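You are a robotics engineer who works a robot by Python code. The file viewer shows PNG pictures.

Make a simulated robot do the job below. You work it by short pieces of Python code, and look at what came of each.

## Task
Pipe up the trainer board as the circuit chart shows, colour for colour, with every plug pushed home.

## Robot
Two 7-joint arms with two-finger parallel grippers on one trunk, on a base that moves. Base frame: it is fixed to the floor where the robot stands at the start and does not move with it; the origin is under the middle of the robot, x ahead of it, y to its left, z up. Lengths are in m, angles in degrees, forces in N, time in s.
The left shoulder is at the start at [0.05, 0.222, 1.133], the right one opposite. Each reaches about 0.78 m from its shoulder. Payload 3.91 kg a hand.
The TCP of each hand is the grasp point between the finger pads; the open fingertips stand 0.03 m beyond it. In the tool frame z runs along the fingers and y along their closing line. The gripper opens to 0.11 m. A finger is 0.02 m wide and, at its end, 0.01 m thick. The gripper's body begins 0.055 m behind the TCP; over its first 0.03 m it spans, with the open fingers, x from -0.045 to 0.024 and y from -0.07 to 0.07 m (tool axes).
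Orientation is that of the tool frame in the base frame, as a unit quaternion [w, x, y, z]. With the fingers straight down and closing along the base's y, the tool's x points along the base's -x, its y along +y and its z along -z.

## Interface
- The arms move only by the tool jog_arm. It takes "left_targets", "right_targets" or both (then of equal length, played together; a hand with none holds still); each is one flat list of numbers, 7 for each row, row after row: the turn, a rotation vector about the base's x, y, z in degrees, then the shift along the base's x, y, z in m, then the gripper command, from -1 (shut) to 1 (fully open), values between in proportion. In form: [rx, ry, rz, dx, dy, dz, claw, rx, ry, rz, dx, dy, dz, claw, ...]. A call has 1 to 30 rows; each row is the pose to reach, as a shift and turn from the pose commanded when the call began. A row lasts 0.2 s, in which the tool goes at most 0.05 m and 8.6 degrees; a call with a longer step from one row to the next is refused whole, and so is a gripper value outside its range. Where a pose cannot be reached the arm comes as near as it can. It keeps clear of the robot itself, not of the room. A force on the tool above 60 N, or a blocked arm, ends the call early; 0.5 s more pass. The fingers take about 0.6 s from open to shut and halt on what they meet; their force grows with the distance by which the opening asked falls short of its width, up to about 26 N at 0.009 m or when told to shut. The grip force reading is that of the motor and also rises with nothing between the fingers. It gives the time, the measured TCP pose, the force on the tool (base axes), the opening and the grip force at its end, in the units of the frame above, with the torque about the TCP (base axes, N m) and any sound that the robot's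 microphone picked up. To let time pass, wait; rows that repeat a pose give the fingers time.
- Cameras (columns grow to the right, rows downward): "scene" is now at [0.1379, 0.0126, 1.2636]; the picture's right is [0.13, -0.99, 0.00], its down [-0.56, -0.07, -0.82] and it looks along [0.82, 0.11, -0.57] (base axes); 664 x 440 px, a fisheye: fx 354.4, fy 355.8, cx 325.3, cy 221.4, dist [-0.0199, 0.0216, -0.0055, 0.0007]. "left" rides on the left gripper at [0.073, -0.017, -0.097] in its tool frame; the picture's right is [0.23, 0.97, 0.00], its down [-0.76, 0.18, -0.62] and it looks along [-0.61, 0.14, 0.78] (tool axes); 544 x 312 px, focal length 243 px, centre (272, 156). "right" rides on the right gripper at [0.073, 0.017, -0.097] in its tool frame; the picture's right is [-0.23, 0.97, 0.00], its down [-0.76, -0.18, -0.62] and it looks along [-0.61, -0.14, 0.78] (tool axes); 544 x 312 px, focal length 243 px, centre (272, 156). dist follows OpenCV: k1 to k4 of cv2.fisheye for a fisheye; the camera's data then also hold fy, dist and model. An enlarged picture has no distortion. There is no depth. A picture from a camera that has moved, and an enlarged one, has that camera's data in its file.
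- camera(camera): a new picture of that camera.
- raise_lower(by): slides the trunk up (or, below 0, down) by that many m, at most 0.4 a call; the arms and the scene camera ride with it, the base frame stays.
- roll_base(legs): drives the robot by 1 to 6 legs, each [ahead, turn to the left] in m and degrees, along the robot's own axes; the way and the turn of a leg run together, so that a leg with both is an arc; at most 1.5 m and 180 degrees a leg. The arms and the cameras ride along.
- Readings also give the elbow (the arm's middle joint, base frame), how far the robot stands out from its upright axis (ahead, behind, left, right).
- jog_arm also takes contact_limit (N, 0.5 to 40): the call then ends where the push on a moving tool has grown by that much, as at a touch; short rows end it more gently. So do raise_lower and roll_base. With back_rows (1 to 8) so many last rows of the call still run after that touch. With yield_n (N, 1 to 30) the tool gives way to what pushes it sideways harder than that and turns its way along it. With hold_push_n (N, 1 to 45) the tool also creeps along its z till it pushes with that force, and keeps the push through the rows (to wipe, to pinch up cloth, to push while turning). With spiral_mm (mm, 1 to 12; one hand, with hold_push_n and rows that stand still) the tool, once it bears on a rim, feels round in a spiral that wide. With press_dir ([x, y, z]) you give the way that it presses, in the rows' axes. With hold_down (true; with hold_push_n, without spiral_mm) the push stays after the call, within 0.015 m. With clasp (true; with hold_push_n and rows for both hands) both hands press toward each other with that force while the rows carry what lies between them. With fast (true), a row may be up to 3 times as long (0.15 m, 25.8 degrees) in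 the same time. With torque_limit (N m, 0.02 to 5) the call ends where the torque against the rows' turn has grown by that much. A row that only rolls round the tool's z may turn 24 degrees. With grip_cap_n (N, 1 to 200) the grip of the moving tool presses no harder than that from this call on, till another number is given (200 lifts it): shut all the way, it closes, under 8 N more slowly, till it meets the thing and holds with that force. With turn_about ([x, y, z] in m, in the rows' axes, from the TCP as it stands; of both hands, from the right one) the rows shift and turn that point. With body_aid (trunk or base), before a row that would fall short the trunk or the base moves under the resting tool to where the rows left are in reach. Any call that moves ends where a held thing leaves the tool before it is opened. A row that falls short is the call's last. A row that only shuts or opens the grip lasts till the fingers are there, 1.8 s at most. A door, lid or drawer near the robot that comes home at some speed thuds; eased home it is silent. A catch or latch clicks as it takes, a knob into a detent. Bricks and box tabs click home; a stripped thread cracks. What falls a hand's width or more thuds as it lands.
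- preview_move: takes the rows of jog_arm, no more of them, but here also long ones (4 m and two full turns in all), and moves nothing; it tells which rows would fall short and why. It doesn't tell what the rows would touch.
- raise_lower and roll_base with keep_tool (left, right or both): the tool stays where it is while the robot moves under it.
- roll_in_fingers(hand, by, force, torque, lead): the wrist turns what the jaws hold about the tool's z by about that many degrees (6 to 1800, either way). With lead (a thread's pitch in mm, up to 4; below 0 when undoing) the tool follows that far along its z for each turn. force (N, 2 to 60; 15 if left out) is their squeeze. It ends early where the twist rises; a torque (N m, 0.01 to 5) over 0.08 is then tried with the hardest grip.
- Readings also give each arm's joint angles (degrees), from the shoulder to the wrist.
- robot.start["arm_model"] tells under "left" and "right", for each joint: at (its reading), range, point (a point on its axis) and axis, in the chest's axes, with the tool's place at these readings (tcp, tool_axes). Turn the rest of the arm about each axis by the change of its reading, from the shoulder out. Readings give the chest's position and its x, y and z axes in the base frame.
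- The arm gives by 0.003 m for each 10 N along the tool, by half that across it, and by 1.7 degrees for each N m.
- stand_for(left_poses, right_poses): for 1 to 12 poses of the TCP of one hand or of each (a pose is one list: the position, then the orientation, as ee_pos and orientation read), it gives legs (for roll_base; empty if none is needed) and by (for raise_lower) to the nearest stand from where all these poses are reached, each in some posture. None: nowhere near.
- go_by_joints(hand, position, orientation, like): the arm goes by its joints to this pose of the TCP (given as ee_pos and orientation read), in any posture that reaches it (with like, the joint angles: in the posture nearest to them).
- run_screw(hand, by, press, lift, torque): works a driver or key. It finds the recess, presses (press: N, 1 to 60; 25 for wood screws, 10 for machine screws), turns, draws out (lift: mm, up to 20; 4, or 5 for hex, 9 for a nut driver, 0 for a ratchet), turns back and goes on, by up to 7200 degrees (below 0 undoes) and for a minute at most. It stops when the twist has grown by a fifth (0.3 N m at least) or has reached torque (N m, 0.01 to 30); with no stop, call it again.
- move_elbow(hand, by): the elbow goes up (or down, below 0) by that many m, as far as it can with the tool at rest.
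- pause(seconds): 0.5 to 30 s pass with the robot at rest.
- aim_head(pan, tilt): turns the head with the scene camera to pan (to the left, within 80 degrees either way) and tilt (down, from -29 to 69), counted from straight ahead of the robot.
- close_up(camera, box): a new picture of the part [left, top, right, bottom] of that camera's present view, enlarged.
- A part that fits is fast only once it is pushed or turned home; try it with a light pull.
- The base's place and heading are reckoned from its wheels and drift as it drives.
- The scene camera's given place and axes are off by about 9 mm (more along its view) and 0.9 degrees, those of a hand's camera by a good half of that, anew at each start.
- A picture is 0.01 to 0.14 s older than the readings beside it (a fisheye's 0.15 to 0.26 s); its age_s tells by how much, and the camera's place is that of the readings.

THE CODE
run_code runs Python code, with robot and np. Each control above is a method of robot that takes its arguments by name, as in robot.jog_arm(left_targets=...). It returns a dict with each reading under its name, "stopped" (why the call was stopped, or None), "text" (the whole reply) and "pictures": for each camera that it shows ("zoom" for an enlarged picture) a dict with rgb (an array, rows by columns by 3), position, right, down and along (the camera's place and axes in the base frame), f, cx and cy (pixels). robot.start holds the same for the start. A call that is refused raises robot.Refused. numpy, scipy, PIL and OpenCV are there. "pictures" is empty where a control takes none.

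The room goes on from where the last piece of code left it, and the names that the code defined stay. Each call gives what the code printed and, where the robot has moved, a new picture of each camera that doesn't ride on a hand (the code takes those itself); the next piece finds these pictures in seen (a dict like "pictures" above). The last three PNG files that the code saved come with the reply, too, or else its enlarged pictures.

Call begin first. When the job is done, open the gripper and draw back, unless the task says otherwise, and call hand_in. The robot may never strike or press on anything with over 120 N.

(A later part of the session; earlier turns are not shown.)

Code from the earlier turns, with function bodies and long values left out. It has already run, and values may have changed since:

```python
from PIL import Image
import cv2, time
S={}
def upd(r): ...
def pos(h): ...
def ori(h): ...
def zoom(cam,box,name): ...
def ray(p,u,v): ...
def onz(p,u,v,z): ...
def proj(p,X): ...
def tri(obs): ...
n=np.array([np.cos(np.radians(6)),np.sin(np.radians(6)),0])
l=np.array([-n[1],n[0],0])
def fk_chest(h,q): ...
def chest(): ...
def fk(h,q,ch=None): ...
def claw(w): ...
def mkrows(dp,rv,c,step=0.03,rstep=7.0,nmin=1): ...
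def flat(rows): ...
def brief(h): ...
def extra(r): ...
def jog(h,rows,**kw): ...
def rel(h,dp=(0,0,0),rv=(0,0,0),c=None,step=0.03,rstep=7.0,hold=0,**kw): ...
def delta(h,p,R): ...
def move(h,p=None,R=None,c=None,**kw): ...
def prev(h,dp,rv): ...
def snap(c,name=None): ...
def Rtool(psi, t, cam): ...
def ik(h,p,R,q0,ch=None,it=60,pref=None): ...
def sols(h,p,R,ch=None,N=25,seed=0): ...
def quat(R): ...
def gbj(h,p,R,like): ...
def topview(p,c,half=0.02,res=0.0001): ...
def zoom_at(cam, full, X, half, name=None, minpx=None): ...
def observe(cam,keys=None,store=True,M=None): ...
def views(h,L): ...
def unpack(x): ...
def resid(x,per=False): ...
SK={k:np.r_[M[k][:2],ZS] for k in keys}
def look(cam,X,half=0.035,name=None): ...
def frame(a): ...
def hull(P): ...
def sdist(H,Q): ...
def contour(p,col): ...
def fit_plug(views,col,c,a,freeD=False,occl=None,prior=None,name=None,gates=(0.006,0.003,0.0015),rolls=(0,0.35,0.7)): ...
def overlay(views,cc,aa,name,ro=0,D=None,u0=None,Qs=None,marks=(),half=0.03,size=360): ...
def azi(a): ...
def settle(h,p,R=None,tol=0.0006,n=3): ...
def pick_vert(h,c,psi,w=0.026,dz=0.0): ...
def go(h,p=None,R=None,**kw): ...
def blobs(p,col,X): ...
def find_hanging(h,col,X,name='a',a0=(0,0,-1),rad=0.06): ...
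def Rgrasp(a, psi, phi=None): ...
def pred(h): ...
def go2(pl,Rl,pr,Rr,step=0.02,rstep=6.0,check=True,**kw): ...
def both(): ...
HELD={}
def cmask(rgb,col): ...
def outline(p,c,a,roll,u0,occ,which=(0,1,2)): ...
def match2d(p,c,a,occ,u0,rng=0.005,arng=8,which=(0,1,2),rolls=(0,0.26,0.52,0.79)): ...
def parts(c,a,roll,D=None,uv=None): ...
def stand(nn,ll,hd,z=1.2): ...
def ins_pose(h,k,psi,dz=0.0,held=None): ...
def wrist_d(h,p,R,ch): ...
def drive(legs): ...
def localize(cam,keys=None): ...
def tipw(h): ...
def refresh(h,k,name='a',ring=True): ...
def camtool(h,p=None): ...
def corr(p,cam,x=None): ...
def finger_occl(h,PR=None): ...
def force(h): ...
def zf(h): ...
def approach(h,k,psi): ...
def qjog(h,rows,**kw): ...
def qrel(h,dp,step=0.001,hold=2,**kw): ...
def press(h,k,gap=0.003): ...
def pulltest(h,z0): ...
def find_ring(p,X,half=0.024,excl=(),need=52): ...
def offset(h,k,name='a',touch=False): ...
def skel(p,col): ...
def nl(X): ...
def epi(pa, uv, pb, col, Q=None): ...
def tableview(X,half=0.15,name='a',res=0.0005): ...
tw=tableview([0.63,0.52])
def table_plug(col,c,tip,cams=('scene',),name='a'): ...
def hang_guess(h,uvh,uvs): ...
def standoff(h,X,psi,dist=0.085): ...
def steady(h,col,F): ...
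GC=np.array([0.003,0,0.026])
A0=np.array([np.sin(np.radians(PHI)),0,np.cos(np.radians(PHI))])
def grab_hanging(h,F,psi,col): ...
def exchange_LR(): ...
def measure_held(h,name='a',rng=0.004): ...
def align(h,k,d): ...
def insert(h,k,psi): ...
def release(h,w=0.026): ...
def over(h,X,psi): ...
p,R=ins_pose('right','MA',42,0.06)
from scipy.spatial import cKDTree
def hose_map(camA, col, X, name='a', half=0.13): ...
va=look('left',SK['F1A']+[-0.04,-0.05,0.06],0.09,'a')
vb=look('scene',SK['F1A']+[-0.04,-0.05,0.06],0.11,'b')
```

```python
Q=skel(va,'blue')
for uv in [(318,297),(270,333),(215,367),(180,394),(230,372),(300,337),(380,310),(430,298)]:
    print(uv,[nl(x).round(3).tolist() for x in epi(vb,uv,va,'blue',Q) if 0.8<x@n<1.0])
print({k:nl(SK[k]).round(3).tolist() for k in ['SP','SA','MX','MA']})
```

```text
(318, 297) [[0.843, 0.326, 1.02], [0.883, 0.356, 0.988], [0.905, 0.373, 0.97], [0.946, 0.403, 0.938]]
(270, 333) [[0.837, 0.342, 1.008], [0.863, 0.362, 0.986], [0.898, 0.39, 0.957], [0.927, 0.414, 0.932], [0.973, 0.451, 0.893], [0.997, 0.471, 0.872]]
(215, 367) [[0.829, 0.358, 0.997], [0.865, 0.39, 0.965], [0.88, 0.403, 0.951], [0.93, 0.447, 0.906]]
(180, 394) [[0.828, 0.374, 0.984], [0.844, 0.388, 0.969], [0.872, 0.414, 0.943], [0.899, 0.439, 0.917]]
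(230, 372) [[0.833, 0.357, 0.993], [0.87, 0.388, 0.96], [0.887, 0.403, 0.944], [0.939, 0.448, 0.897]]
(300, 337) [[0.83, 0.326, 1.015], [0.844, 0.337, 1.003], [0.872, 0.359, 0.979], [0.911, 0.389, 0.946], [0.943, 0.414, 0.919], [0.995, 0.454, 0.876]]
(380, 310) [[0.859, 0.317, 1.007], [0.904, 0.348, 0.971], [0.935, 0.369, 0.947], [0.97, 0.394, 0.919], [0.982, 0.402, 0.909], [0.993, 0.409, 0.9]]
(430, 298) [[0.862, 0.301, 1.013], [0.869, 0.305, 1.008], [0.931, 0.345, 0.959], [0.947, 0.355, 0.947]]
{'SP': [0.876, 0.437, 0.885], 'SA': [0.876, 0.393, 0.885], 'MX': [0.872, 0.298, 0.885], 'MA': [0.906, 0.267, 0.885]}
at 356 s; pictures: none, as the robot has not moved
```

```python
tiles=[]
for psi in (85,5):
    p,R=ins_pose('right','MA',psi,0.06); print(wrist_d('right',p-[0,0,0.07],R,chest()))
    go('right',p,R,step=0.012); tiles.append(np.hstack([cv2.resize(look('scene',SK['F1A']+[-0.04,-0.05,0.06],0.14)['rgb'],(312,312)),look('left',SK['F1A']+[-0.04,-0.05,0.06],0.11)['rgb']]))
Image.fromarray(np.vstack(tiles)).save('a.png')
```

```text
0.5461584559893117
0.5614406962127075
at 361 s; pictures: scene, a.png
```

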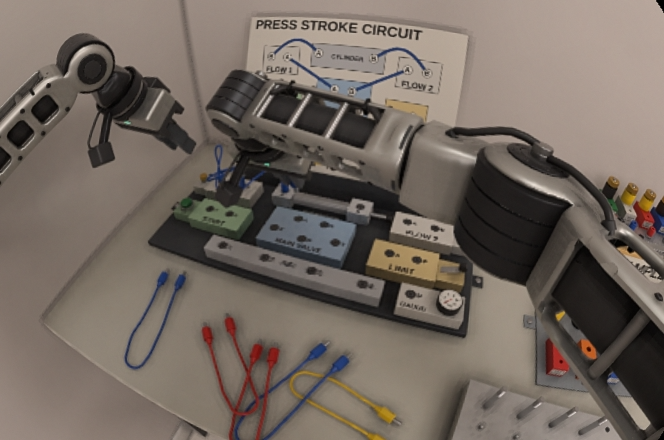

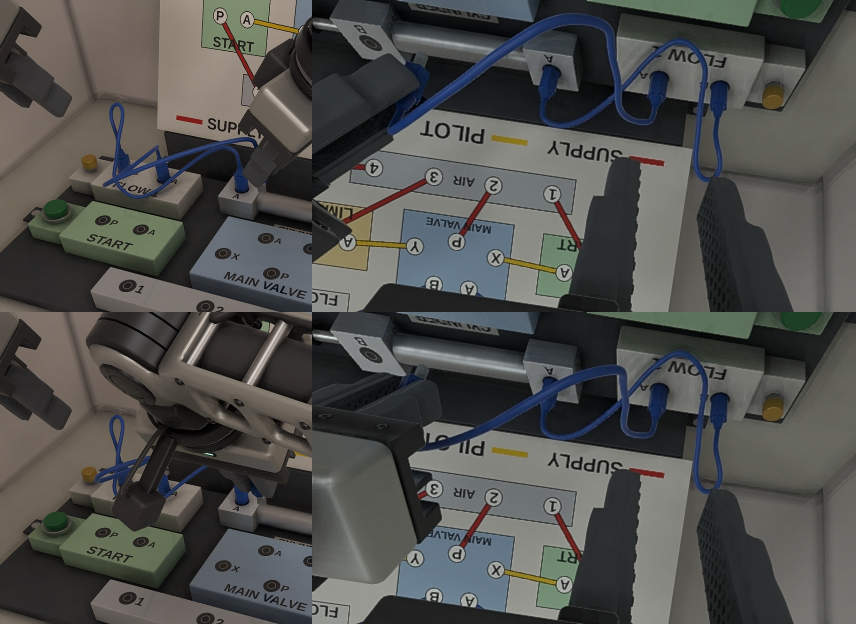

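```python
ok=insert('right','MA',30)
```

```text
pin shift [-0.9  0.1 -0.3] ang 0.3 score 0.52 ring [ 1.3 -0.3  0. ] r 0.00818 n 72 -> off [ -0.5  -1.2 -15.2] axis [-0.002  0.001 -1.   ]
pin shift [ 0.1 -0.   0. ] ang 0.3 score 0.46 ring [0.2 0.4 0. ] r 0.00805 n 62 -> off [ 1.2 -0.3 -7.9] axis [-0.002  0.    -1.   ]
4.4:[-1, 0, -2] 4.7:[0, -1, 2] 6.5:[0, -2, 5] 7.0:[-1, 0, 8] 8.0:[-1, -2, 10] 8.1:[-1, -3, 12] 12.5:[1, 1, 11] SNAP 13.5:[0, -2, 15] 13.4:[-2, -4, 19]
pull 13.4:[-1, 0, 12] 13.0:[-1, 2, 5] 12.6:[-1, 3, -1] 13.2:[-1, 4, -2] 13.5:[-1, 3, -4]
MA held True
at 382 s; pictures: scene, a.png, b.png
```

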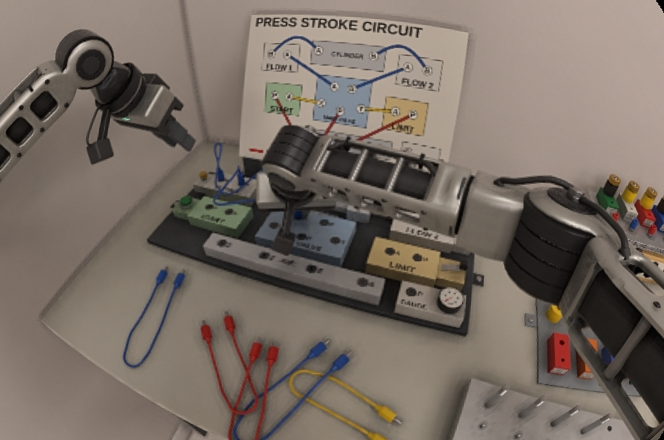

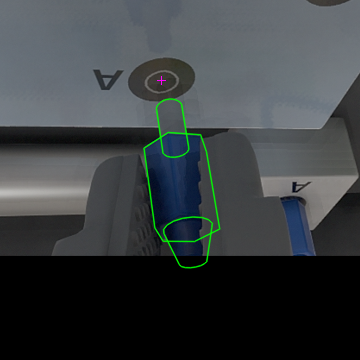

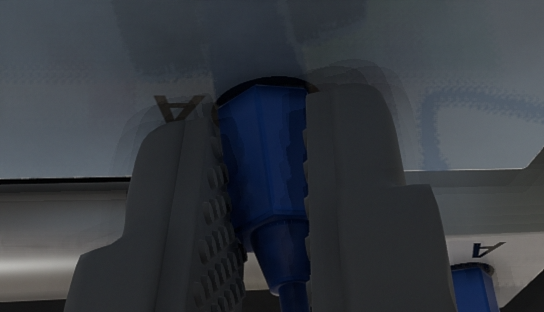

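```python
release('right'); go('right',[0.80,0.2,1.06],Rtool(65,25,'lo')); both()
X=SK['SA']+[0.0,-0.03,0.04]
va=look('right',X,0.09,'a'); vb=look('scene',X,0.11,'b'); vc=look('left',X,0.09,'c')
```

```text
left p=[0.7773 0.5109 1.0689] q=[72.8, 60.1, -56.8, 100.3, 74.6, -78.2, 17.9] elbow=[0.4096, 0.5801, 1.1358] F=[0.0, -0.5, -0.5] gap=0.0258 gf=0.1 el_l 0.534
right p=[0.8033 0.2001 1.0614] q=[85.8, 26.4, -74.0, 103.7, 77.6, -82.5, 29.1] elbow=[0.7737, -0.1503, 1.159] F=[0.0, 0.3, -0.9] gap=0.0257 gf=0.0
at 390 s; pictures: scene, a.png, b.png, c.png
```

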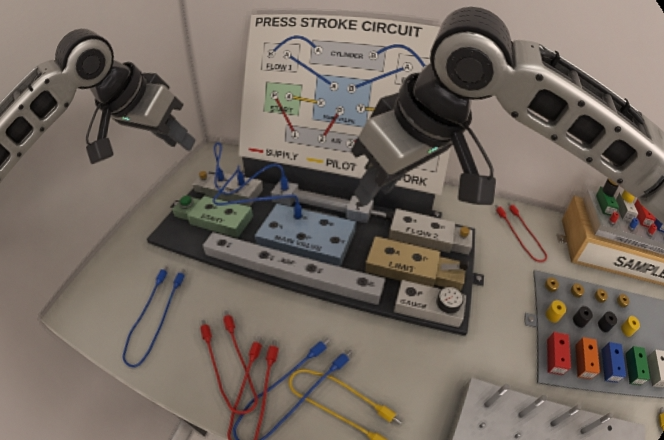

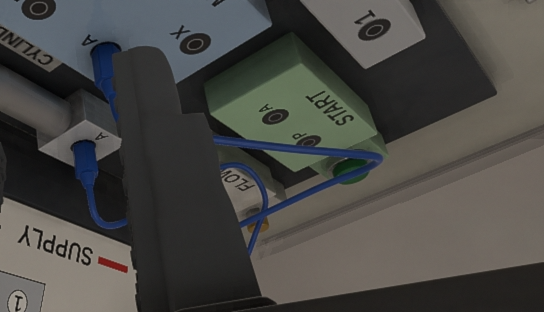

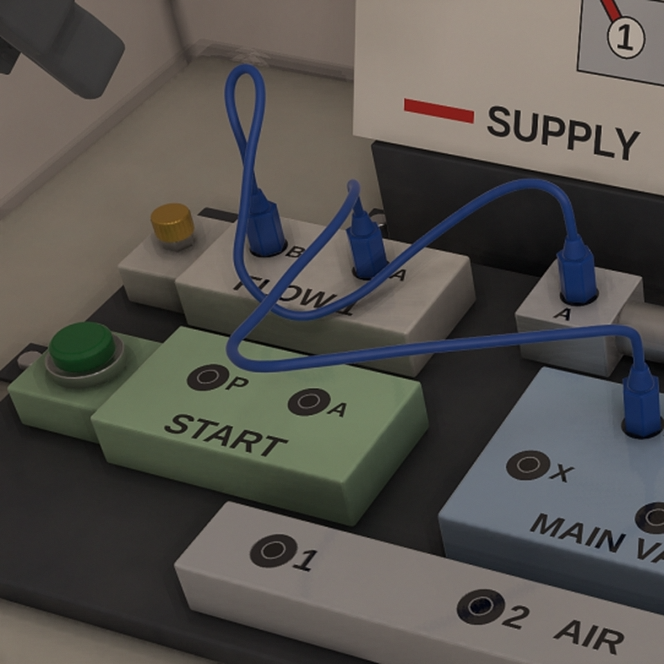

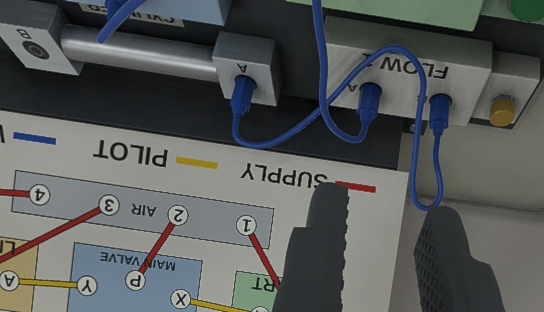

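```python
upd(robot.raise_lower(by=0.05))
drive([[-0.16,0],[0,-12]]); both()
upd(robot.aim_head(pan=25,tilt=48)); robot.pause(seconds=0.5)
localize('scene',['A1','A2','A3','A4','GP','MX','LP','F2B']);
F=table_plug('blue',tw(378,198),tw(366,158))
```

```text
base None [] n 0.213 l -0.008 hd -0.4 z 1.2261
left p=[0.7128 0.3633 1.1201] q=[72.3, 60.0, -56.3, 100.2, 74.3, -78.2, 17.8] elbow=[0.3657, 0.5076, 1.1845] F=[-0.1, -0.5, -0.1] gap=0.0258 gf=0.0 el_l 0.467
right p=[0.6698 0.0538 1.1106] q=[85.6, 26.4, -74.1, 103.6, 77.3, -82.4, 29.2] elbow=[0.5663, -0.2866, 1.2125] F=[0.0, 0.1, 0.2] gap=0.0257 gf=0.0
localize scene 8 shift [-0.0048  0.0055] rot 0.63 max res 0.63
table plug [0.6787 0.481  0.8556] azi 16 0.092
at 396 s; pictures: scene, a.png
```

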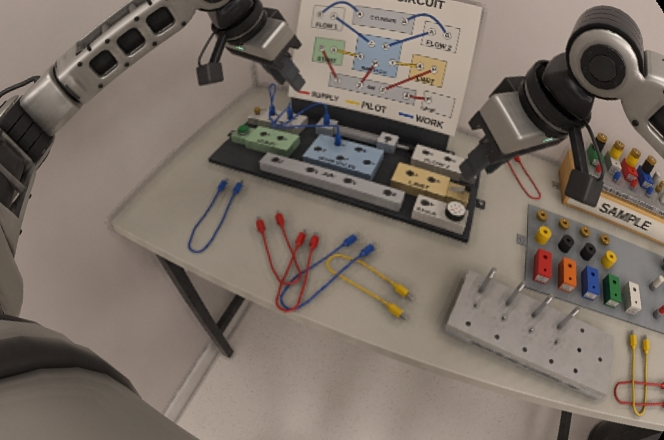

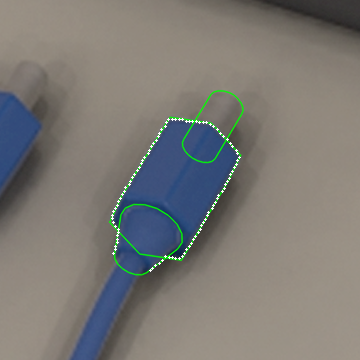

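```python
psi=azi(F['a'])
go('left',np.r_[F['c'][:2],0.99],Rtool(psi,0,'lo')); 
pick_vert('left',F['c'],psi)
rel('left',[0,0,0.05],step=0.015)
go('left',[0.64,0.48,1.12],Rtool(0,25,'lo'),step=0.015)
go('left',[0.63,0.46,1.28],Rtool(-20,45,'lo'),step=0.015); both()
go('right',[0.59,0.08,1.0],Rtool(58,33,'lo'),c=claw(0.06))
go('left',[0.66,0.17,1.31],Rtool(-55,50,'lo'),step=0.012); both()
upd(robot.aim_head(pan=12,tilt=32)); robot.pause(seconds=3)
F=find_hanging('right','blue',[0.645,0.19,0.96],'a',rad=0.05)
```

```text
left p=[0.6795 0.4799 0.8805] q=[59.4, 49.3, -66.6, 60.6, 73.3, -80.0, 19.4] elbow=[0.3953, 0.4753, 1.1264] F=[0.6, 0.0, -0.3] gap=0.0136 gf=26.0
left p=[0.6305 0.4582 1.2798] q=[78.3, 76.7, -38.1, 96.7, 96.6, -85.7, -4.7] elbow=[0.2861, 0.5353, 1.2297] F=[-0.6, -0.3, 0.6] gap=0.0136 gf=25.7 el_l 0.502
right p=[0.67   0.0538 1.1107] q=[85.5, 26.4, -74.2, 103.7, 77.1, -82.3, 29.2] elbow=[0.5664, -0.2863, 1.2095] F=[-0.3, 0.3, 0.0] gap=0.0257 gf=0.1
left p=[0.6602 0.1715 1.3102] q=[87.2, 42.5, -44.9, 102.5, 97.5, -82.3, 0.9] elbow=[0.4404, 0.4575, 1.235] F=[-0.1, -0.3, -0.4] gap=0.0136 gf=26.1 el_l 0.409
right p=[0.591  0.0781 1.0006] q=[69.5, 28.5, -84.6, 120.3, 51.1, -69.2, 41.1] elbow=[0.5488, -0.2971, 1.1391] F=[-0.5, 0.1, -1.0] gap=0.0598 gf=0.2
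plug [0.6548 0.1984 0.9552] [ 0.0942  0.0444 -0.9946] roll -3 0.21 [124, 132]
at 422 s; pictures: scene, a.png
```

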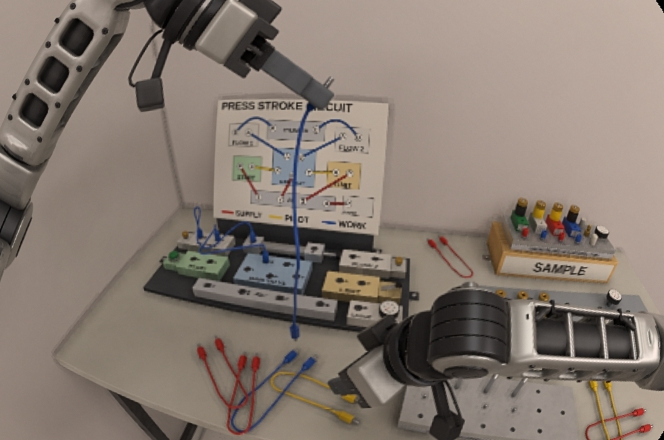

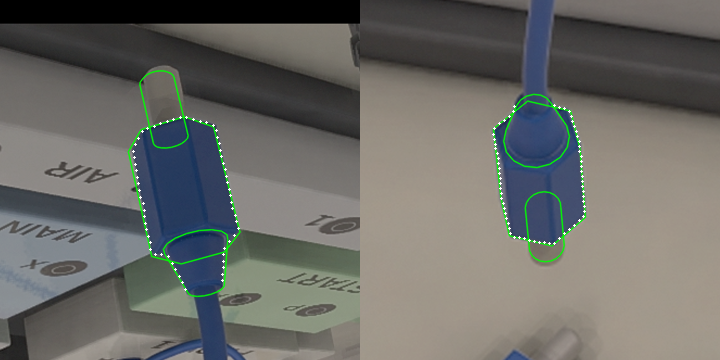

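```python
def grab_hanging(h,F,psi,col):
    R=Rgrasp(F['a'],psi); p=F['c']-R.apply(GC); e=R.apply([-A0[2],0,A0[0]])
    go(h,p-0.035*e,R,c=claw(0.04),hold=1)
    P=(pos(h)+camtool(h)[0]+fk(h,S[h+'_joint angles'])[0])/3
    rel(h,p-P,delta(h,None,R)[1],step=0.008,hold=2)
    v=look(h,F['c'],0.03); P,Rc=camtool(h,v['raw']); c0=P+Rc.apply(GC); d=c0-v['position']; d/=np.linalg.norm(d)
    G=fit_plug([v],col,c0,F['a'],name='a',prior=lambda cc,aa:np.r_[np.full(4,(cc-c0)@d*1000*0.02),np.tile(np.degrees(aa-F['a'])*0.04,60)],gates=(0.005,0.002))
    dd=G['c']-c0; dep=dd@d; dd-=d*dep; print('last check',(Rc.inv().apply(dd)*1000).round(1),'depth %.1f'%(dep*1000),G['score'])
    if np.linalg.norm(dd)>0.006 or G['score']>0.35: raise RuntimeError('plug not where expected')
    dd+=d*np.clip(dep*0.5,-0.001,0.003)
    if np.linalg.norm(dd)>0.0007: rel(h,dd,hold=1)
    for w in (0.024,0.016): rel(h,c=claw(w))
    rel(h,c=-1,hold=1); print(brief(h)); HELD[h]=(GC.copy(),A0.copy())
F=steady('right','blue',F); grab_hanging('right',F,58,'blue')
go2([0.65,0.30,1.2],Rtool(-55,45,'lo'),[0.64,0.12,1.06],Rtool(62,20,'lo'))
go2([0.65,0.28,1.08],Rtool(-55,50,'lo'),[0.64,0.12,1.26],Rtool(65,15,'lo')); both()
measure_held('right','b')
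```

```text
plug [0.6548 0.196  0.9554] [ 0.1034  0.0356 -0.994 ] roll 57 0.246 [125, 132]
plug [0.6548 0.196  0.9554] [ 0.1066  0.0374 -0.9936] roll -2 0.243 [125, 131]
last check [ 1.2 -5.2 -0.1] depth 3.5 0.118
right p=[0.6503 0.1846 0.9776] q=[68.7, 8.8, -86.7, 93.7, 43.6, -61.6, 37.1] elbow=[0.5606, -0.197, 1.1272] F=[-0.2, 0.2, 0.2] gap=0.0135 gf=26.0
left p=[0.6498 0.2812 1.0812] q=[44.5, 66.9, -41.6, 110.2, 100.5, -55.9, -31.5] elbow=[0.307, 0.5213, 1.1559] F=[0.7, 0.2, 0.5] gap=0.0136 gf=25.8 el_l 0.486
right p=[0.6385 0.1208 1.2587] q=[101.6, 4.4, -64.7, 77.9, 92.3, -103.4, 17.6] elbow=[0.5734, -0.1752, 1.3066] F=[-0.1, 0.0, 0.2] gap=0.0134 gf=26.3
right c [ 0.0036 -0.0003  0.0249] phi 37.4 side -0.7 tip [ 0.017  -0.0006  0.0423] miss 0.0002 scores 0.47 0.60
at 434 s; pictures: scene, a.png, b.png
```

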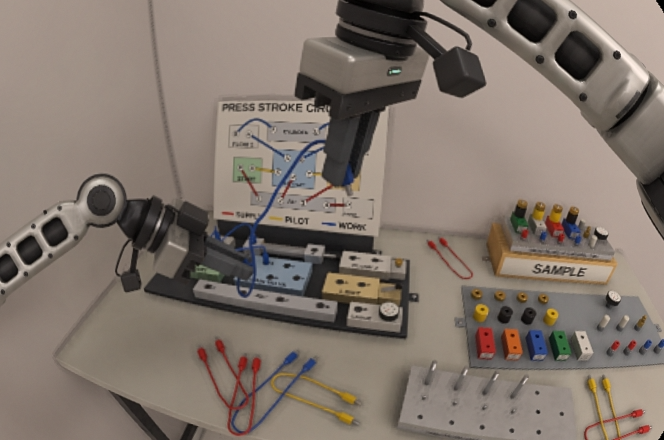

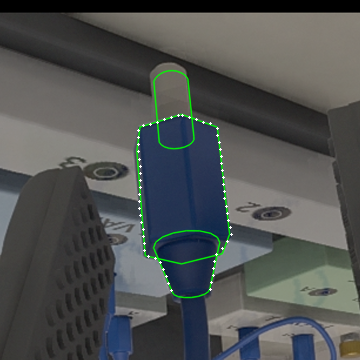

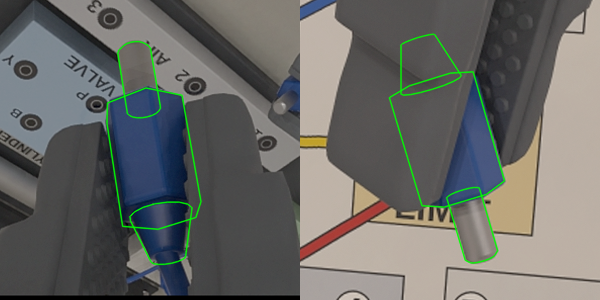

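```python
rel('left',c=claw(0.05),hold=2)
go('left',[0.59,0.33,1.06],Rtool(-50,40,'lo'))
go('left',[0.585,0.275,0.99],Rtool(-50,33,'lo'),c=claw(0.06)); robot.pause(seconds=3)
F=find_hanging('left','blue',[0.65,0.18,0.965],'a',rad=0.06); F=steady('left','blue',F)
```

```text
plug [0.6567 0.2009 0.975 ] [ 0.  0. -1.] roll 0 9 [0, 0]
plug [0.6504 0.1663 0.9713] [ 0.1227  0.4198 -0.8993] roll 36 0.173 [120, 120]
plug [0.6499 0.1676 0.9715] [ 0.1217  0.4244 -0.8973] roll 33 0.202 [118, 121]
plug [0.6499 0.1676 0.9715] [ 0.1223  0.4257 -0.8966] roll 33 0.2 [117, 120]
at 444 s; pictures: scene, a.png
```

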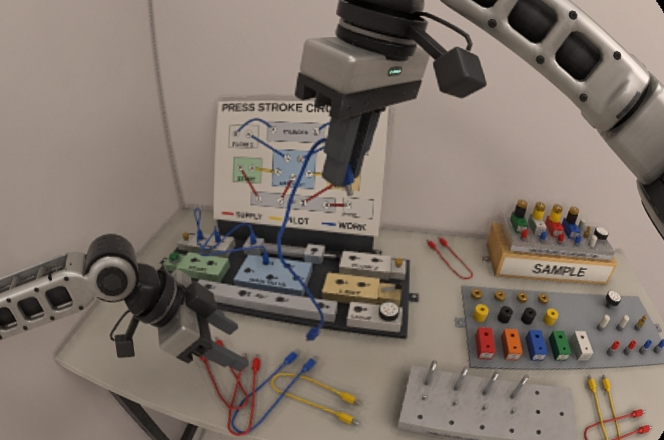

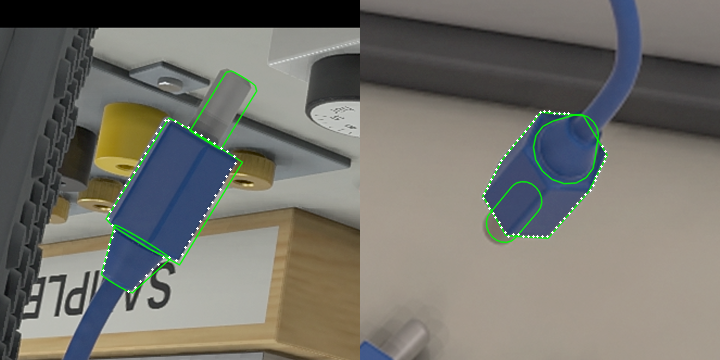

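```python
R=Rgrasp(F['a'],-15); e=R.apply([-A0[2],0,A0[0]])
go('left',F['c']-R.apply(GC)-0.08*e,R); F=steady('left','blue',F)
grab_hanging('left',F,-15,'blue')
go2([0.65,0.25,1.15],Rtool(-45,30,'lo'),[0.64,0.06,1.25],Rtool(62,22,'lo'))
go2([0.65,0.26,1.345],Rtool(-40,40,'lo'),[0.65,0.04,1.27],Rtool(62,30,'lo')); both()
measure_held('left','b'); measure_held('right','c')
```

```text
plug [0.6506 0.1678 0.9708] [ 0.1119  0.4348 -0.8935] roll -25 0.141 [129, 120]
last check [-0.5 -0.4 -0.2] depth 1.9 0.114
left p=[0.6388 0.161  0.9923] q=[46.3, 26.1, -66.1, 119.8, 12.5, -106.6, 36.7] elbow=[0.428, 0.38, 1.0528] F=[-0.5, 0.3, 0.4] gap=0.0126 gf=25.9
left p=[0.6497 0.26   1.3423] q=[90.5, 44.6, -38.0, 97.4, 92.4, -102.4, 7.8] elbow=[0.4342, 0.4651, 1.261] F=[0.0, 0.0, 0.3] gap=0.0126 gf=25.9 el_l 0.417
right p=[0.6493 0.0399 1.2715] q=[97.1, 26.6, -60.9, 100.2, 92.2, -92.0, 19.4] elbow=[0.5593, -0.2883, 1.2866] F=[0.0, 0.5, -0.7] gap=0.0134 gf=26.3
left c [0.0046 0.0006 0.0241] phi 35.9 side 0.2 tip [0.0175 0.0007 0.042 ] miss 0.0013 scores 0.64 0.57
right c [ 0.004  -0.0003  0.0251] phi 36.3 side -0.3 tip [ 0.017  -0.0005  0.0428] miss 0.0006 scores 0.45 0.62
at 457 s; pictures: scene, a.png, b.png, c.png
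```

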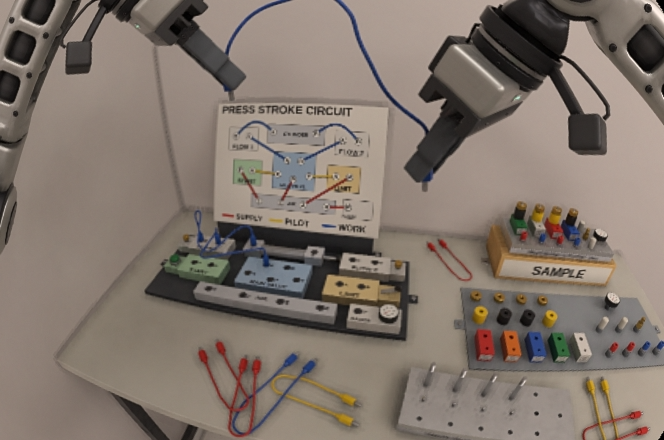

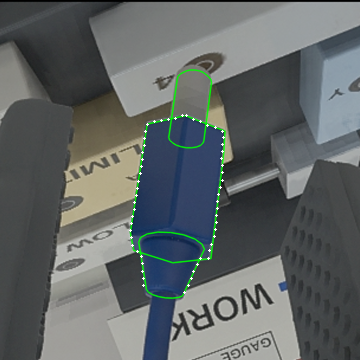

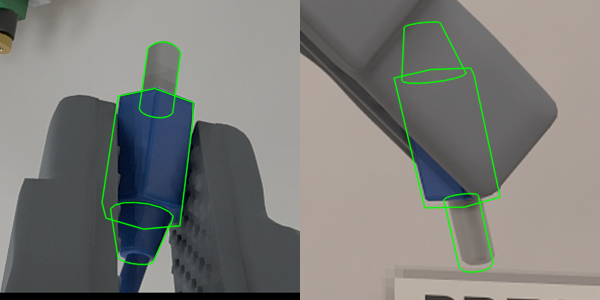

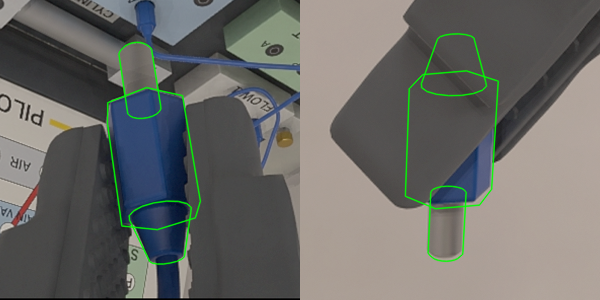

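```python
go2([0.68,0.255,1.16],Rtool(-20,20,'lo'),[0.69,0.03,1.16],Rtool(30,20,'lo'))
go2([0.69,0.22,1.10],Rtool(-15,33,'lo'),[0.70,0.05,1.10],Rtool(28,33,'lo')); both()
drive([[0.15,0]])
upd(robot.aim_head(pan=15,tilt=45)); upd(robot.raise_lower(by=-0.04))
localize('scene',['A1','A2','A3','A4','GP','SP','SA','MX','MP','LP','LA']);
print(wrist_d('right',*ins_pose('right','F2B',28,-0.012),chest()),wrist_d('left',*ins_pose('left','CB',-15,-0.012),chest()))
pl,Rl=ins_pose('left','CB',-15,0.10); pr,Rr=ins_pose('right','F2B',28,0.10)
go2(pl,Rl,pr+[-0.01,-0.03,0],Rr); both(); snap('left','a'); snap('right','b');
```

```text
left p=[0.6892 0.2207 1.0997] q=[65.7, 44.6, -56.6, 113.3, 59.0, -84.9, 38.1] elbow=[0.4211, 0.4579, 1.1599] F=[-0.5, -0.2, 0.4] gap=0.0126 gf=26.2 el_l 0.411
right p=[0.7008 0.051  1.1026] q=[83.8, 25.4, -79.3, 105.7, 59.2, -81.0, 57.7] elbow=[0.5667, -0.2807, 1.2213] F=[-0.1, 0.1, -0.2] gap=0.0134 gf=26.2
base None [] n 0.360 l -0.004 hd -0.2 z 1.242
localize scene 11 shift [-0.0039  0.0076] rot 0.69 max res 1.31
0.5019599621896449 0.46802370806889304
left p=[0.9389 0.2722 1.0308] q=[65.5, 37.7, -56.9, 88.3, 56.8, -72.2, 21.3] elbow=[0.5941, 0.4485, 1.1145] F=[-0.4, -0.2, -0.7] gap=0.0126 gf=25.7 el_l 0.384
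right p=[0.9292 0.0942 1.0328] q=[80.3, 18.0, -80.4, 85.6, 54.0, -70.1, 47.9] elbow=[0.7262, -0.2267, 1.1589] F=[-0.1, 0.5, -0.7] gap=0.0134 gf=26.1
at 468 s; pictures: scene, a.png, b.png
```

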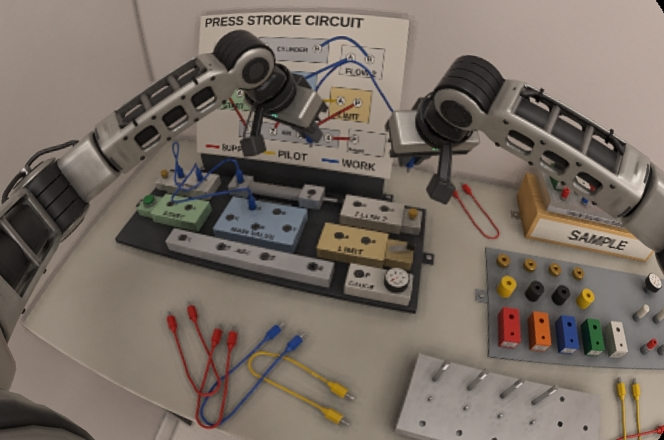

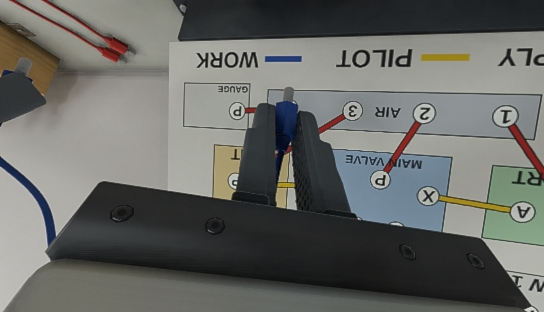

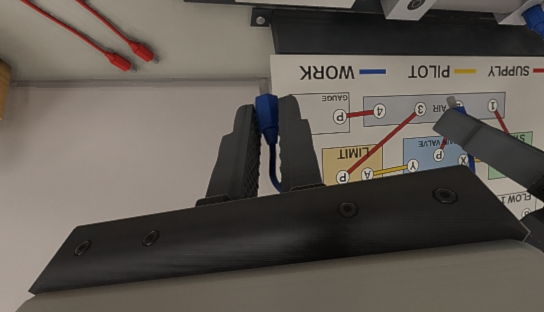

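```python
go2(pl-[0,0,0.05],Rl,pr+[-0.01,-0.03,-0.05],Rr)
ok=insert('left','CB',-15)
if ok:
    release('left'); go('left',pos('left')+[-0.04,0.04,0.05]); both()
```

```text
pin shift [ 0.3 -0.   0.1] ang -0.0 score 0.62 ring [-1.6 -0.8  0. ] r 0.00793 n 72 -> off [ -0.5   0.8 -15.4] axis [-0.001  0.001 -1.   ]
pin shift [-0.  0. -0.] ang -0.0 score 0.53 ring [-0.5  0.9  0. ] r 0.00793 n 72 -> off [-0.8 -0.8 -8.9] axis [-0.002  0.001 -1.   ]
4.5:[4, 1, 0] 4.3:[0, 2, 2] 5.7:[2, 2, 5] 7.6:[1, 2, 7] 8.6:[-2, 1, 11] 8.3:[-2, 2, 12] 12.7:[0, 2, 10] SNAP 12.7:[-3, 3, 15] 12.7:[-3, 2, 17]
pull 13.0:[-1, -1, 11] 12.4:[3, 0, 4] 12.4:[4, 0, 0] 12.5:[7, -1, -1] 12.6:[8, 0, -4]
CB held True
left p=[0.8165 0.3372 1.0552] q=[56.4, 63.9, -48.6, 116.8, 66.6, -73.2, 25.7] elbow=[0.4859, 0.5309, 1.1335] F=[-0.4, -0.3, -0.7] gap=0.0253 gf=0.1 el_l 0.477
right p=[0.9339 0.0962 0.9785] q=[76.0, 17.3, -83.8, 82.5, 50.3, -63.9, 49.0] elbow=[0.7203, -0.2233, 1.1366] F=[-0.9, -0.2, 0.2] gap=0.0134 gf=26.0
at 498 s; pictures: scene, a.png, b.png
```

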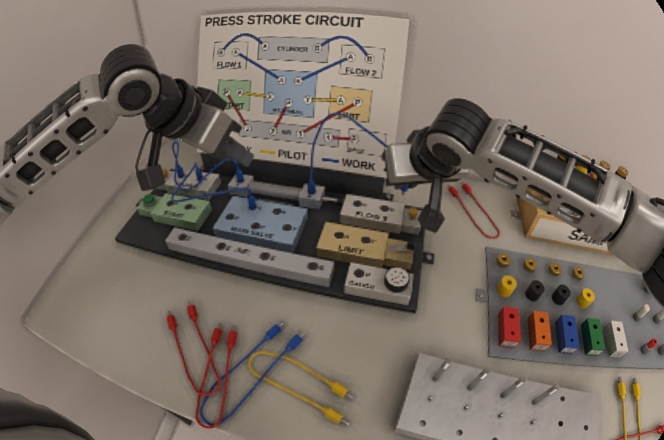

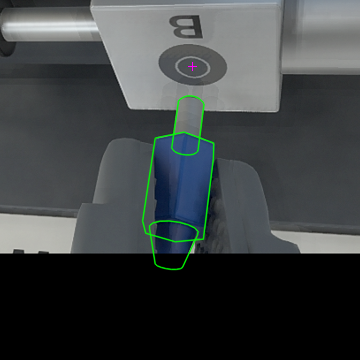

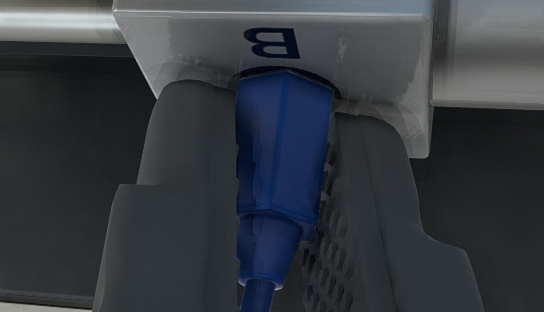

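```python
def pulltest(h,z0):
    log=[]
    for i in range(10):
        F=force(h)
        if F[2]<-2.8: break
        lat=np.clip(F[:2]*0.00012,-0.0005,0.0005)*(np.abs(F[:2])>1.5)
        qrel(h,[lat[0],lat[1],float(np.clip((F[2]+3.5)*0.0004,0.001,0.004))]); log.append('%.1f:%s'%((z0-zf(h))*1000,force(h).round(0).astype(int).tolist()))
    print('pull',' '.join(log[-2:])); ok=force(h)[2]<-2.5 and (z0-zf(h))>0.009
    qrel(h,[0,0,-0.0025]); return ok
ok=insert('right','F2B',28)
if ok:
    release('right'); go('right',pos('right')+[-0.04,-0.03,0.06]); both()
```

```text
pin shift [-0.1 -0.1 -0.1] ang 0.1 score 0.55 ring [-0.7  0.2  0. ] r 0.00804 n 72 -> off [ -0.8  -1.8 -15.5] axis [-0.003  0.007 -1.   ]
pin shift [0.1 0.1 0.1] ang 0.4 score 0.43 ring [ 1.2 -0.4  0. ] r 0.00805 n 72 -> off [-0.3 -1.7 -7.8] axis [-0.004  0.005 -1.   ]
1.6:[-2, 0, 1] 2.4:[-3, -1, 5] 4.0:[0, 0, 3] 4.6:[-2, 1, 5] 5.7:[-1, -1, 9] 9.4:[-5, -2, 9] SNAP 10.8:[-3, -1, 10] 11.1:[-1, 0, 13] 11.2:[-2, -2, 18]
pull 10.4:[2, 1, -1] 10.6:[2, 4, -3]
F2B held True
left p=[0.8159 0.3373 1.0554] q=[56.6, 63.9, -48.6, 116.8, 66.8, -73.5, 25.7] elbow=[0.4877, 0.5283, 1.1335] F=[0.2, 0.3, 0.4] gap=0.0253 gf=0.0 el_l 0.474
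right p=[0.8267 0.0526 1.0649] q=[81.3, 29.5, -77.7, 115.5, 54.4, -82.6, 62.3] elbow=[0.7112, -0.2834, 1.1687] F=[1.4, -0.2, -0.2] gap=0.0261 gf=0.1
at 528 s; pictures: scene, a.png, b.png
```

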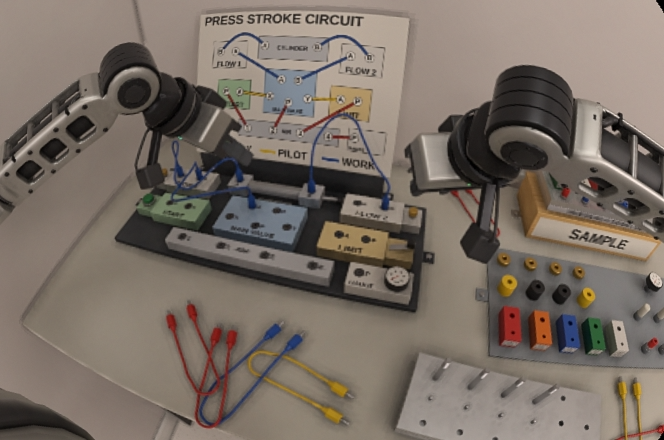

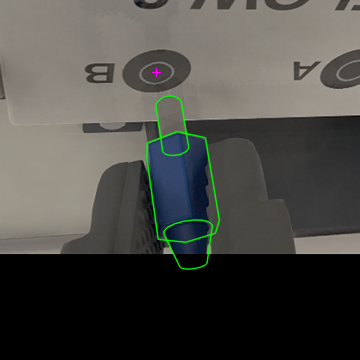

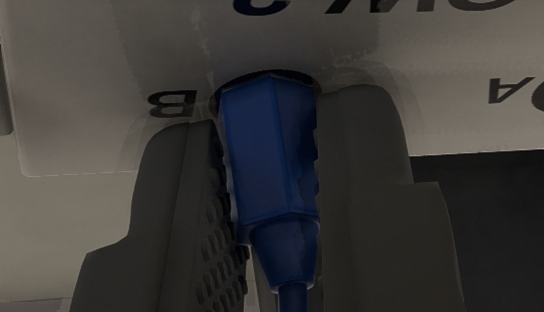

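```python
upd(robot.raise_lower(by=0.03)); go2([0.8,0.34,1.12],Rtool(0,25,'lo'),[0.78,-0.02,1.13],Rtool(25,30,'lo'))
drive([[-0.15,0]])
upd(robot.aim_head(pan=22,tilt=52)); robot.pause(seconds=0.5)
tw=tableview([0.62,0.25],0.16)
```

```text
base None [] n 0.210 l -0.004 hd 0.3 z 1.2348
at 533 s; pictures: scene, a.png
```

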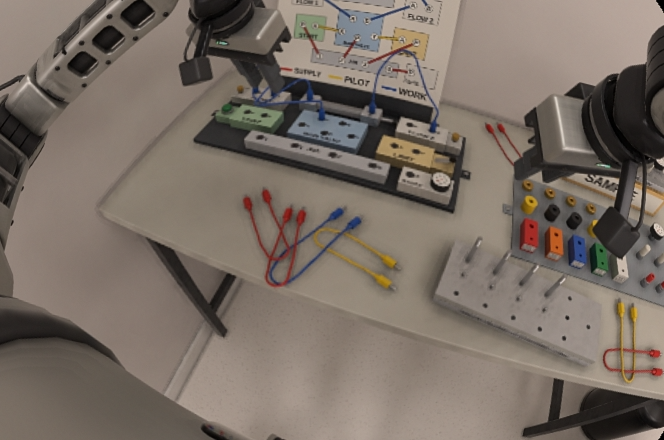

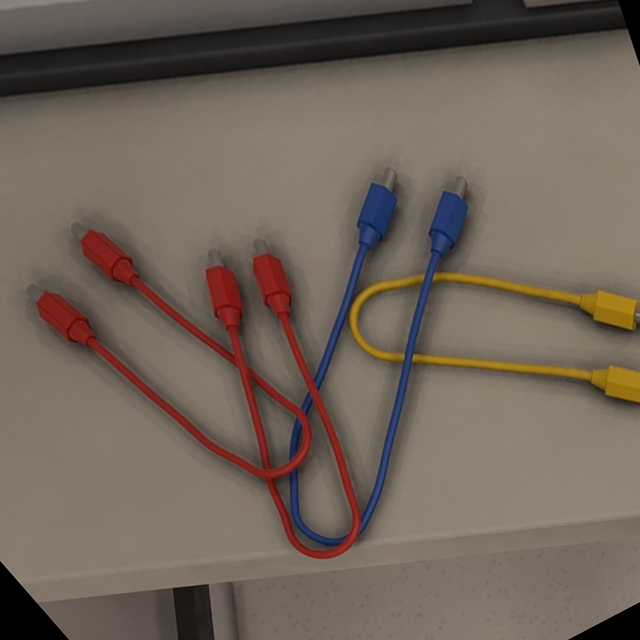

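```python
F=table_plug('red',tw(57,312),tw(30,287),name='b'); psi=azi(F['a'])
go('left',np.r_[F['c'][:2],0.99],Rtool(psi,0,'lo')); 
pick_vert('left',F['c'],psi)
rel('left',[0,0,0.04],step=0.01)
go('left',[0.60,0.33,1.0],Rtool(psi,10,'lo'),step=0.01)
go('left',[0.61,0.32,1.07],Rtool(psi-10,20,'lo'),step=0.008)
look('scene',[0.6,0.3,0.88],0.15,'a');
```

```text
table plug [0.6208 0.3776 0.8556] azi 49 0.089
left p=[0.6217 0.3781 0.8815] q=[45.2, 52.2, -57.0, 90.2, 64.3, -85.8, 74.2] elbow=[0.3536, 0.4771, 1.1058] F=[0.5, -0.2, 0.1] gap=0.0134 gf=25.9
at 547 s; pictures: scene, b.png, a.png
```

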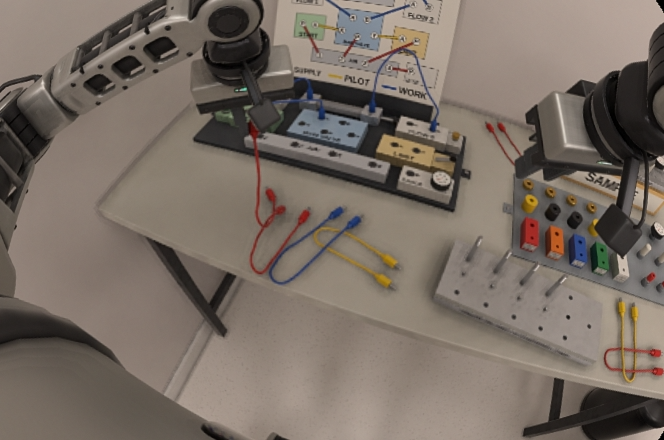

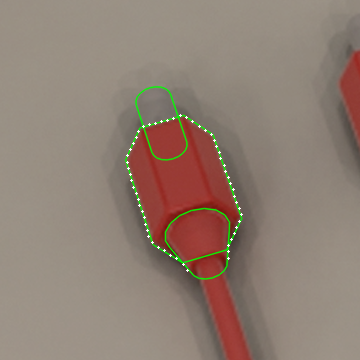

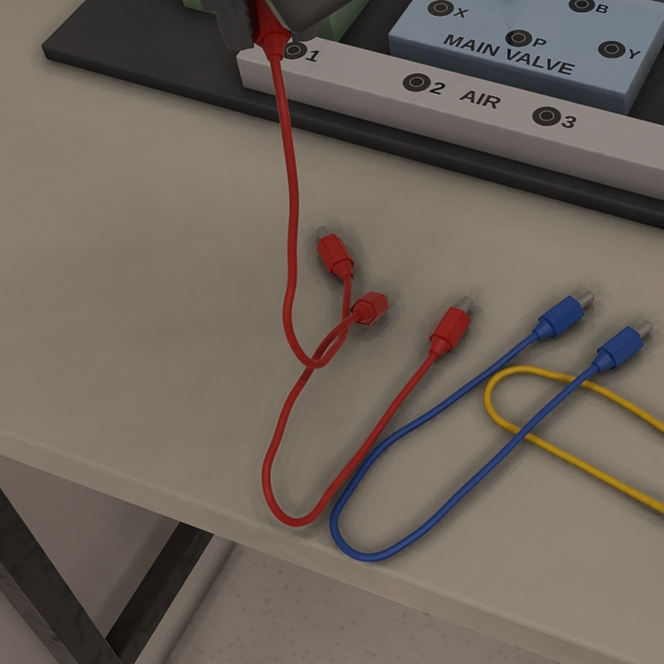

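```python
go('left',[0.67,0.30,1.15],Rtool(30,25,'lo'),step=0.006)
look('scene',[0.62,0.3,0.9],0.15,'b')
go('left',[0.68,0.32,1.24],Rtool(20,30,'lo'),step=0.006)
look('scene',[0.62,0.3,0.9],0.15,'a');
```

```text
at 555 s; pictures: scene, b.png, a.png
```

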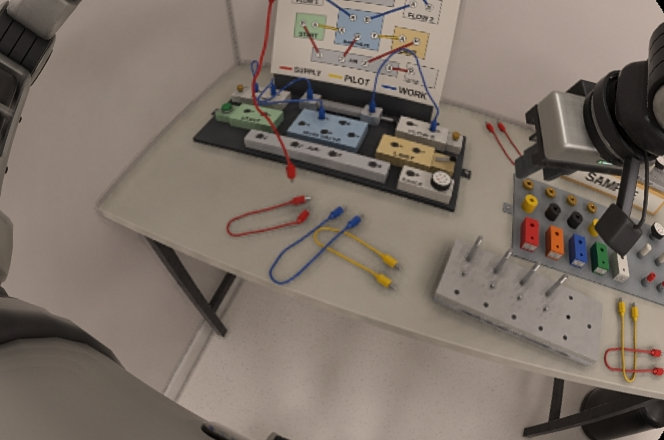

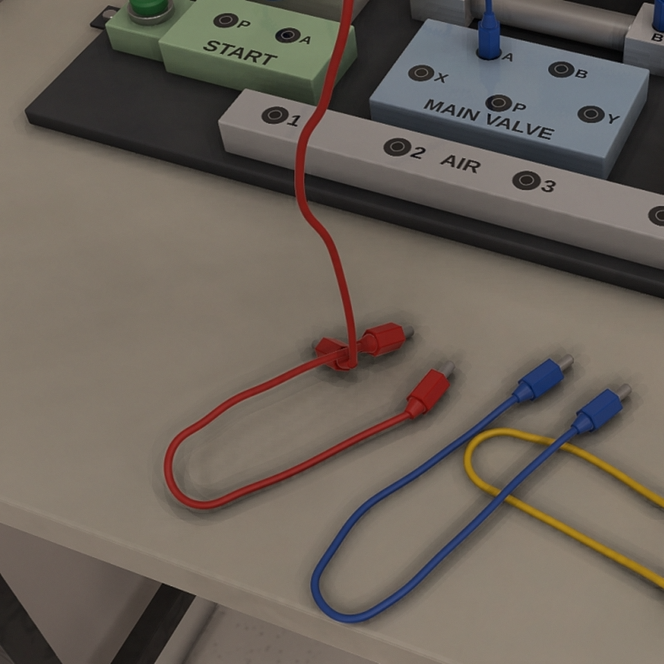

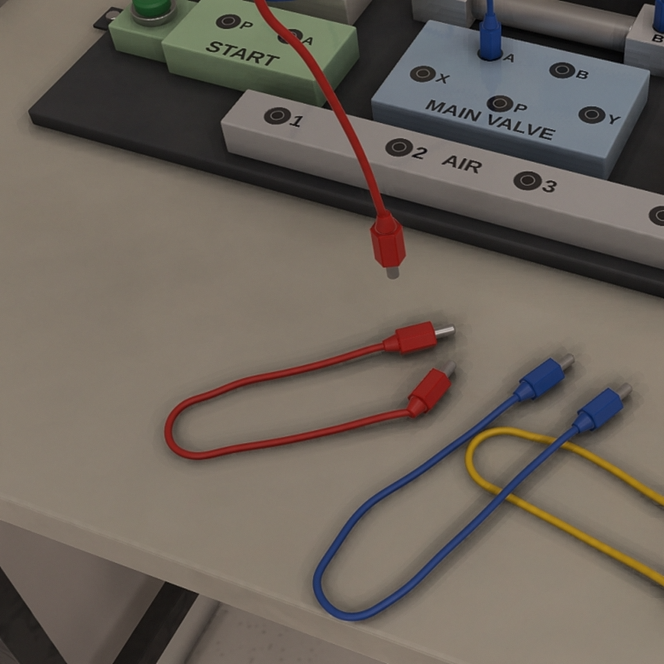

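```python
go('left',[0.67,0.55,1.22],Rtool(10,25,'lo'),step=0.012); robot.pause(seconds=2)
go('left',[0.66,0.55,1.12],Rtool(10,20,'lo'),step=0.01)
go('left',[0.665,0.49,0.98],Rtool(0,5,'lo'),step=0.01)
go('left',[0.67,0.47,0.90],Rtool(-5,0,'lo'),step=0.01); snap('left','b')
move('left',[0.67,0.47,0.883],step=0.004,contact_limit=5); rel('left',c=claw(0.03),hold=2); rel('left',[0,0,0.1],step=0.015); both()
go('left',[0.68,0.38,1.12],Rtool(-20,10,'lo'))
tw=tableview([0.62,0.40],0.25,res=0.0007)
```

```text
left p=[0.6719 0.467  0.9819] q=[73.3, 55.8, -75.8, 72.7, 80.7, -87.5, 4.4] elbow=[0.3853, 0.4952, 1.1859] F=[0.4, -0.2, 0.2] gap=0.0297 gf=0.1 el_l 0.452
right p=[ 0.6308 -0.0323  1.1304] q=[84.5, 40.7, -70.9, 126.9, 68.6, -92.0, 63.1] elbow=[0.5383, -0.3515, 1.2174] F=[0.1, -0.3, -0.2] gap=0.0261 gf=0.0
at 576 s; pictures: scene, b.png, a.png
```

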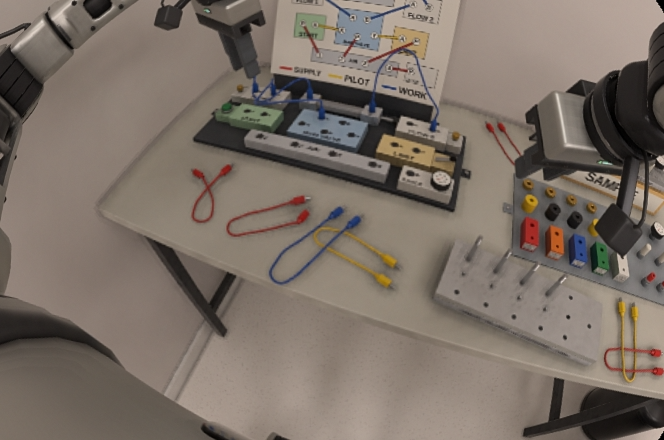

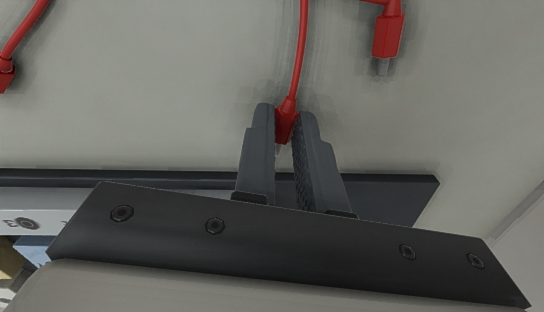

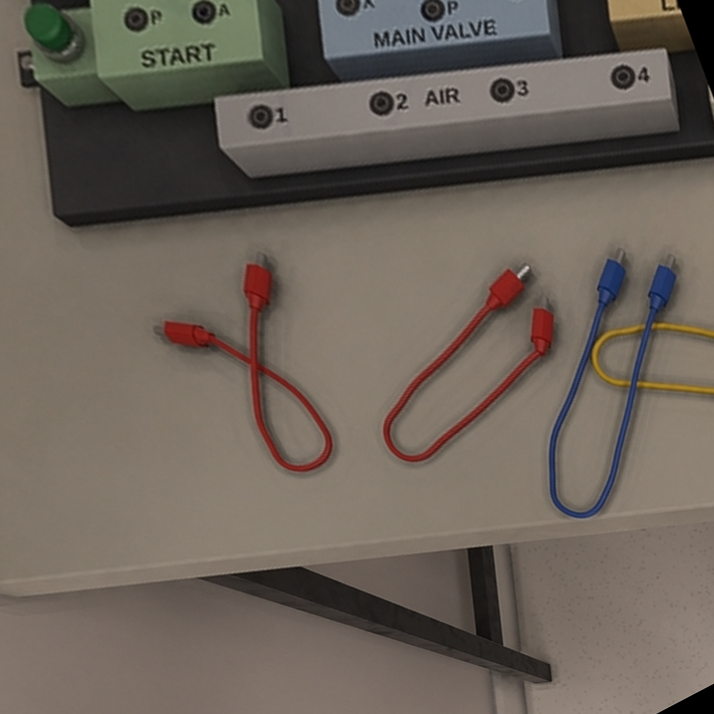

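```python
def lift_left(F,col,zhi=1.31):
    psi=azi(F['a']); c=F['c']
    go('left',np.r_[c[:2],0.99],Rtool(psi,0,'lo')); pick_vert('left',c,psi)
    rel('left',[0,0,0.05],step=0.015); p1=np.clip(psi,-70,10)
    go('left',np.r_[c[:2],1.12],Rtool(p1,25,'lo'),step=0.012)
    go('left',np.r_[max(c[0],0.63),c[1],zhi-0.03],Rtool(np.clip(psi,-55,-20),45,'lo'),step=0.012)
    go('left',[0.66,0.17,zhi],Rtool(-55,50,'lo'),step=0.010)
    go('right',[0.59,0.08,1.0],Rtool(58,33,'lo'),c=claw(0.06))
    upd(robot.aim_head(pan=12,tilt=32)); robot.pause(seconds=4)
def grab_hanging(h,F,psi,col):
    R=Rgrasp(F['a'],psi); p=F['c']-R.apply(GC); e=R.apply([-A0[2],0,A0[0]])
    go(h,p-0.035*e,R,c=claw(0.04),hold=1)
    P=(pos(h)+camtool(h)[0]+fk(h,S[h+'_joint angles'])[0])/3
    rel(h,p-P,delta(h,None,R)[1],step=0.008,hold=4)
    v=look(h,F['c'],0.03); P,Rc=camtool(h,v['raw']); c0=P+Rc.apply(GC); d=c0-v['position']; d/=np.linalg.norm(d)
    G=fit_plug([v],col,c0,F['a'],name='a',prior=lambda cc,aa:np.r_[np.full(4,(cc-c0)@d*1000*0.02),np.tile(np.degrees(aa-F['a'])*0.04,60)],gates=(0.006,0.003,0.002))
    dd=G['c']-c0; dep=dd@d; dd-=d*dep; print('last check',(Rc.inv().apply(dd)*1000).round(1),'depth %.1f'%(dep*1000),G['score'])
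    if np.linalg.norm(dd)>0.007 or G['score']>0.35: raise RuntimeError('plug not where expected')
    dd+=d*np.clip((dep-0.0025)*0.5,-0.001,0.003)
    if np.linalg.norm(dd)>0.0007: rel(h,dd,hold=1)
    for w in (0.024,0.016): rel(h,c=claw(w))
    rel(h,c=-1,hold=1); print(brief(h)); HELD[h]=(GC.copy(),A0.copy())
F=table_plug('blue',tw(612,275),tw(622,250),name='b')
lift_left(F,'blue'); print(brief('left'))
F=find_hanging('right','blue',[0.65,0.195,0.955],'a',rad=0.05)
```

```text
table plug [0.6735 0.2214 0.8556] azi -20 0.085
left p=[0.6728 0.221  0.8794] q=[64.1, 31.3, -83.0, 81.4, 69.1, -80.2, 23.4] elbow=[0.4554, 0.4041, 1.1245] F=[-0.8, -0.3, -0.7] gap=0.0135 gf=26.1
left p=[0.6624 0.1674 1.3118] q=[89.4, 43.2, -48.7, 102.3, 98.8, -79.6, 0.9] elbow=[0.4371, 0.4568, 1.2437] F=[-0.8, -0.3, -0.3] gap=0.0135 gf=25.9
plug [0.6481 0.1823 0.9546] [ 0.0231  0.0444 -0.9987] roll -27 0.175 [127, 134]
at 601 s; pictures: scene, b.png, a.png
```

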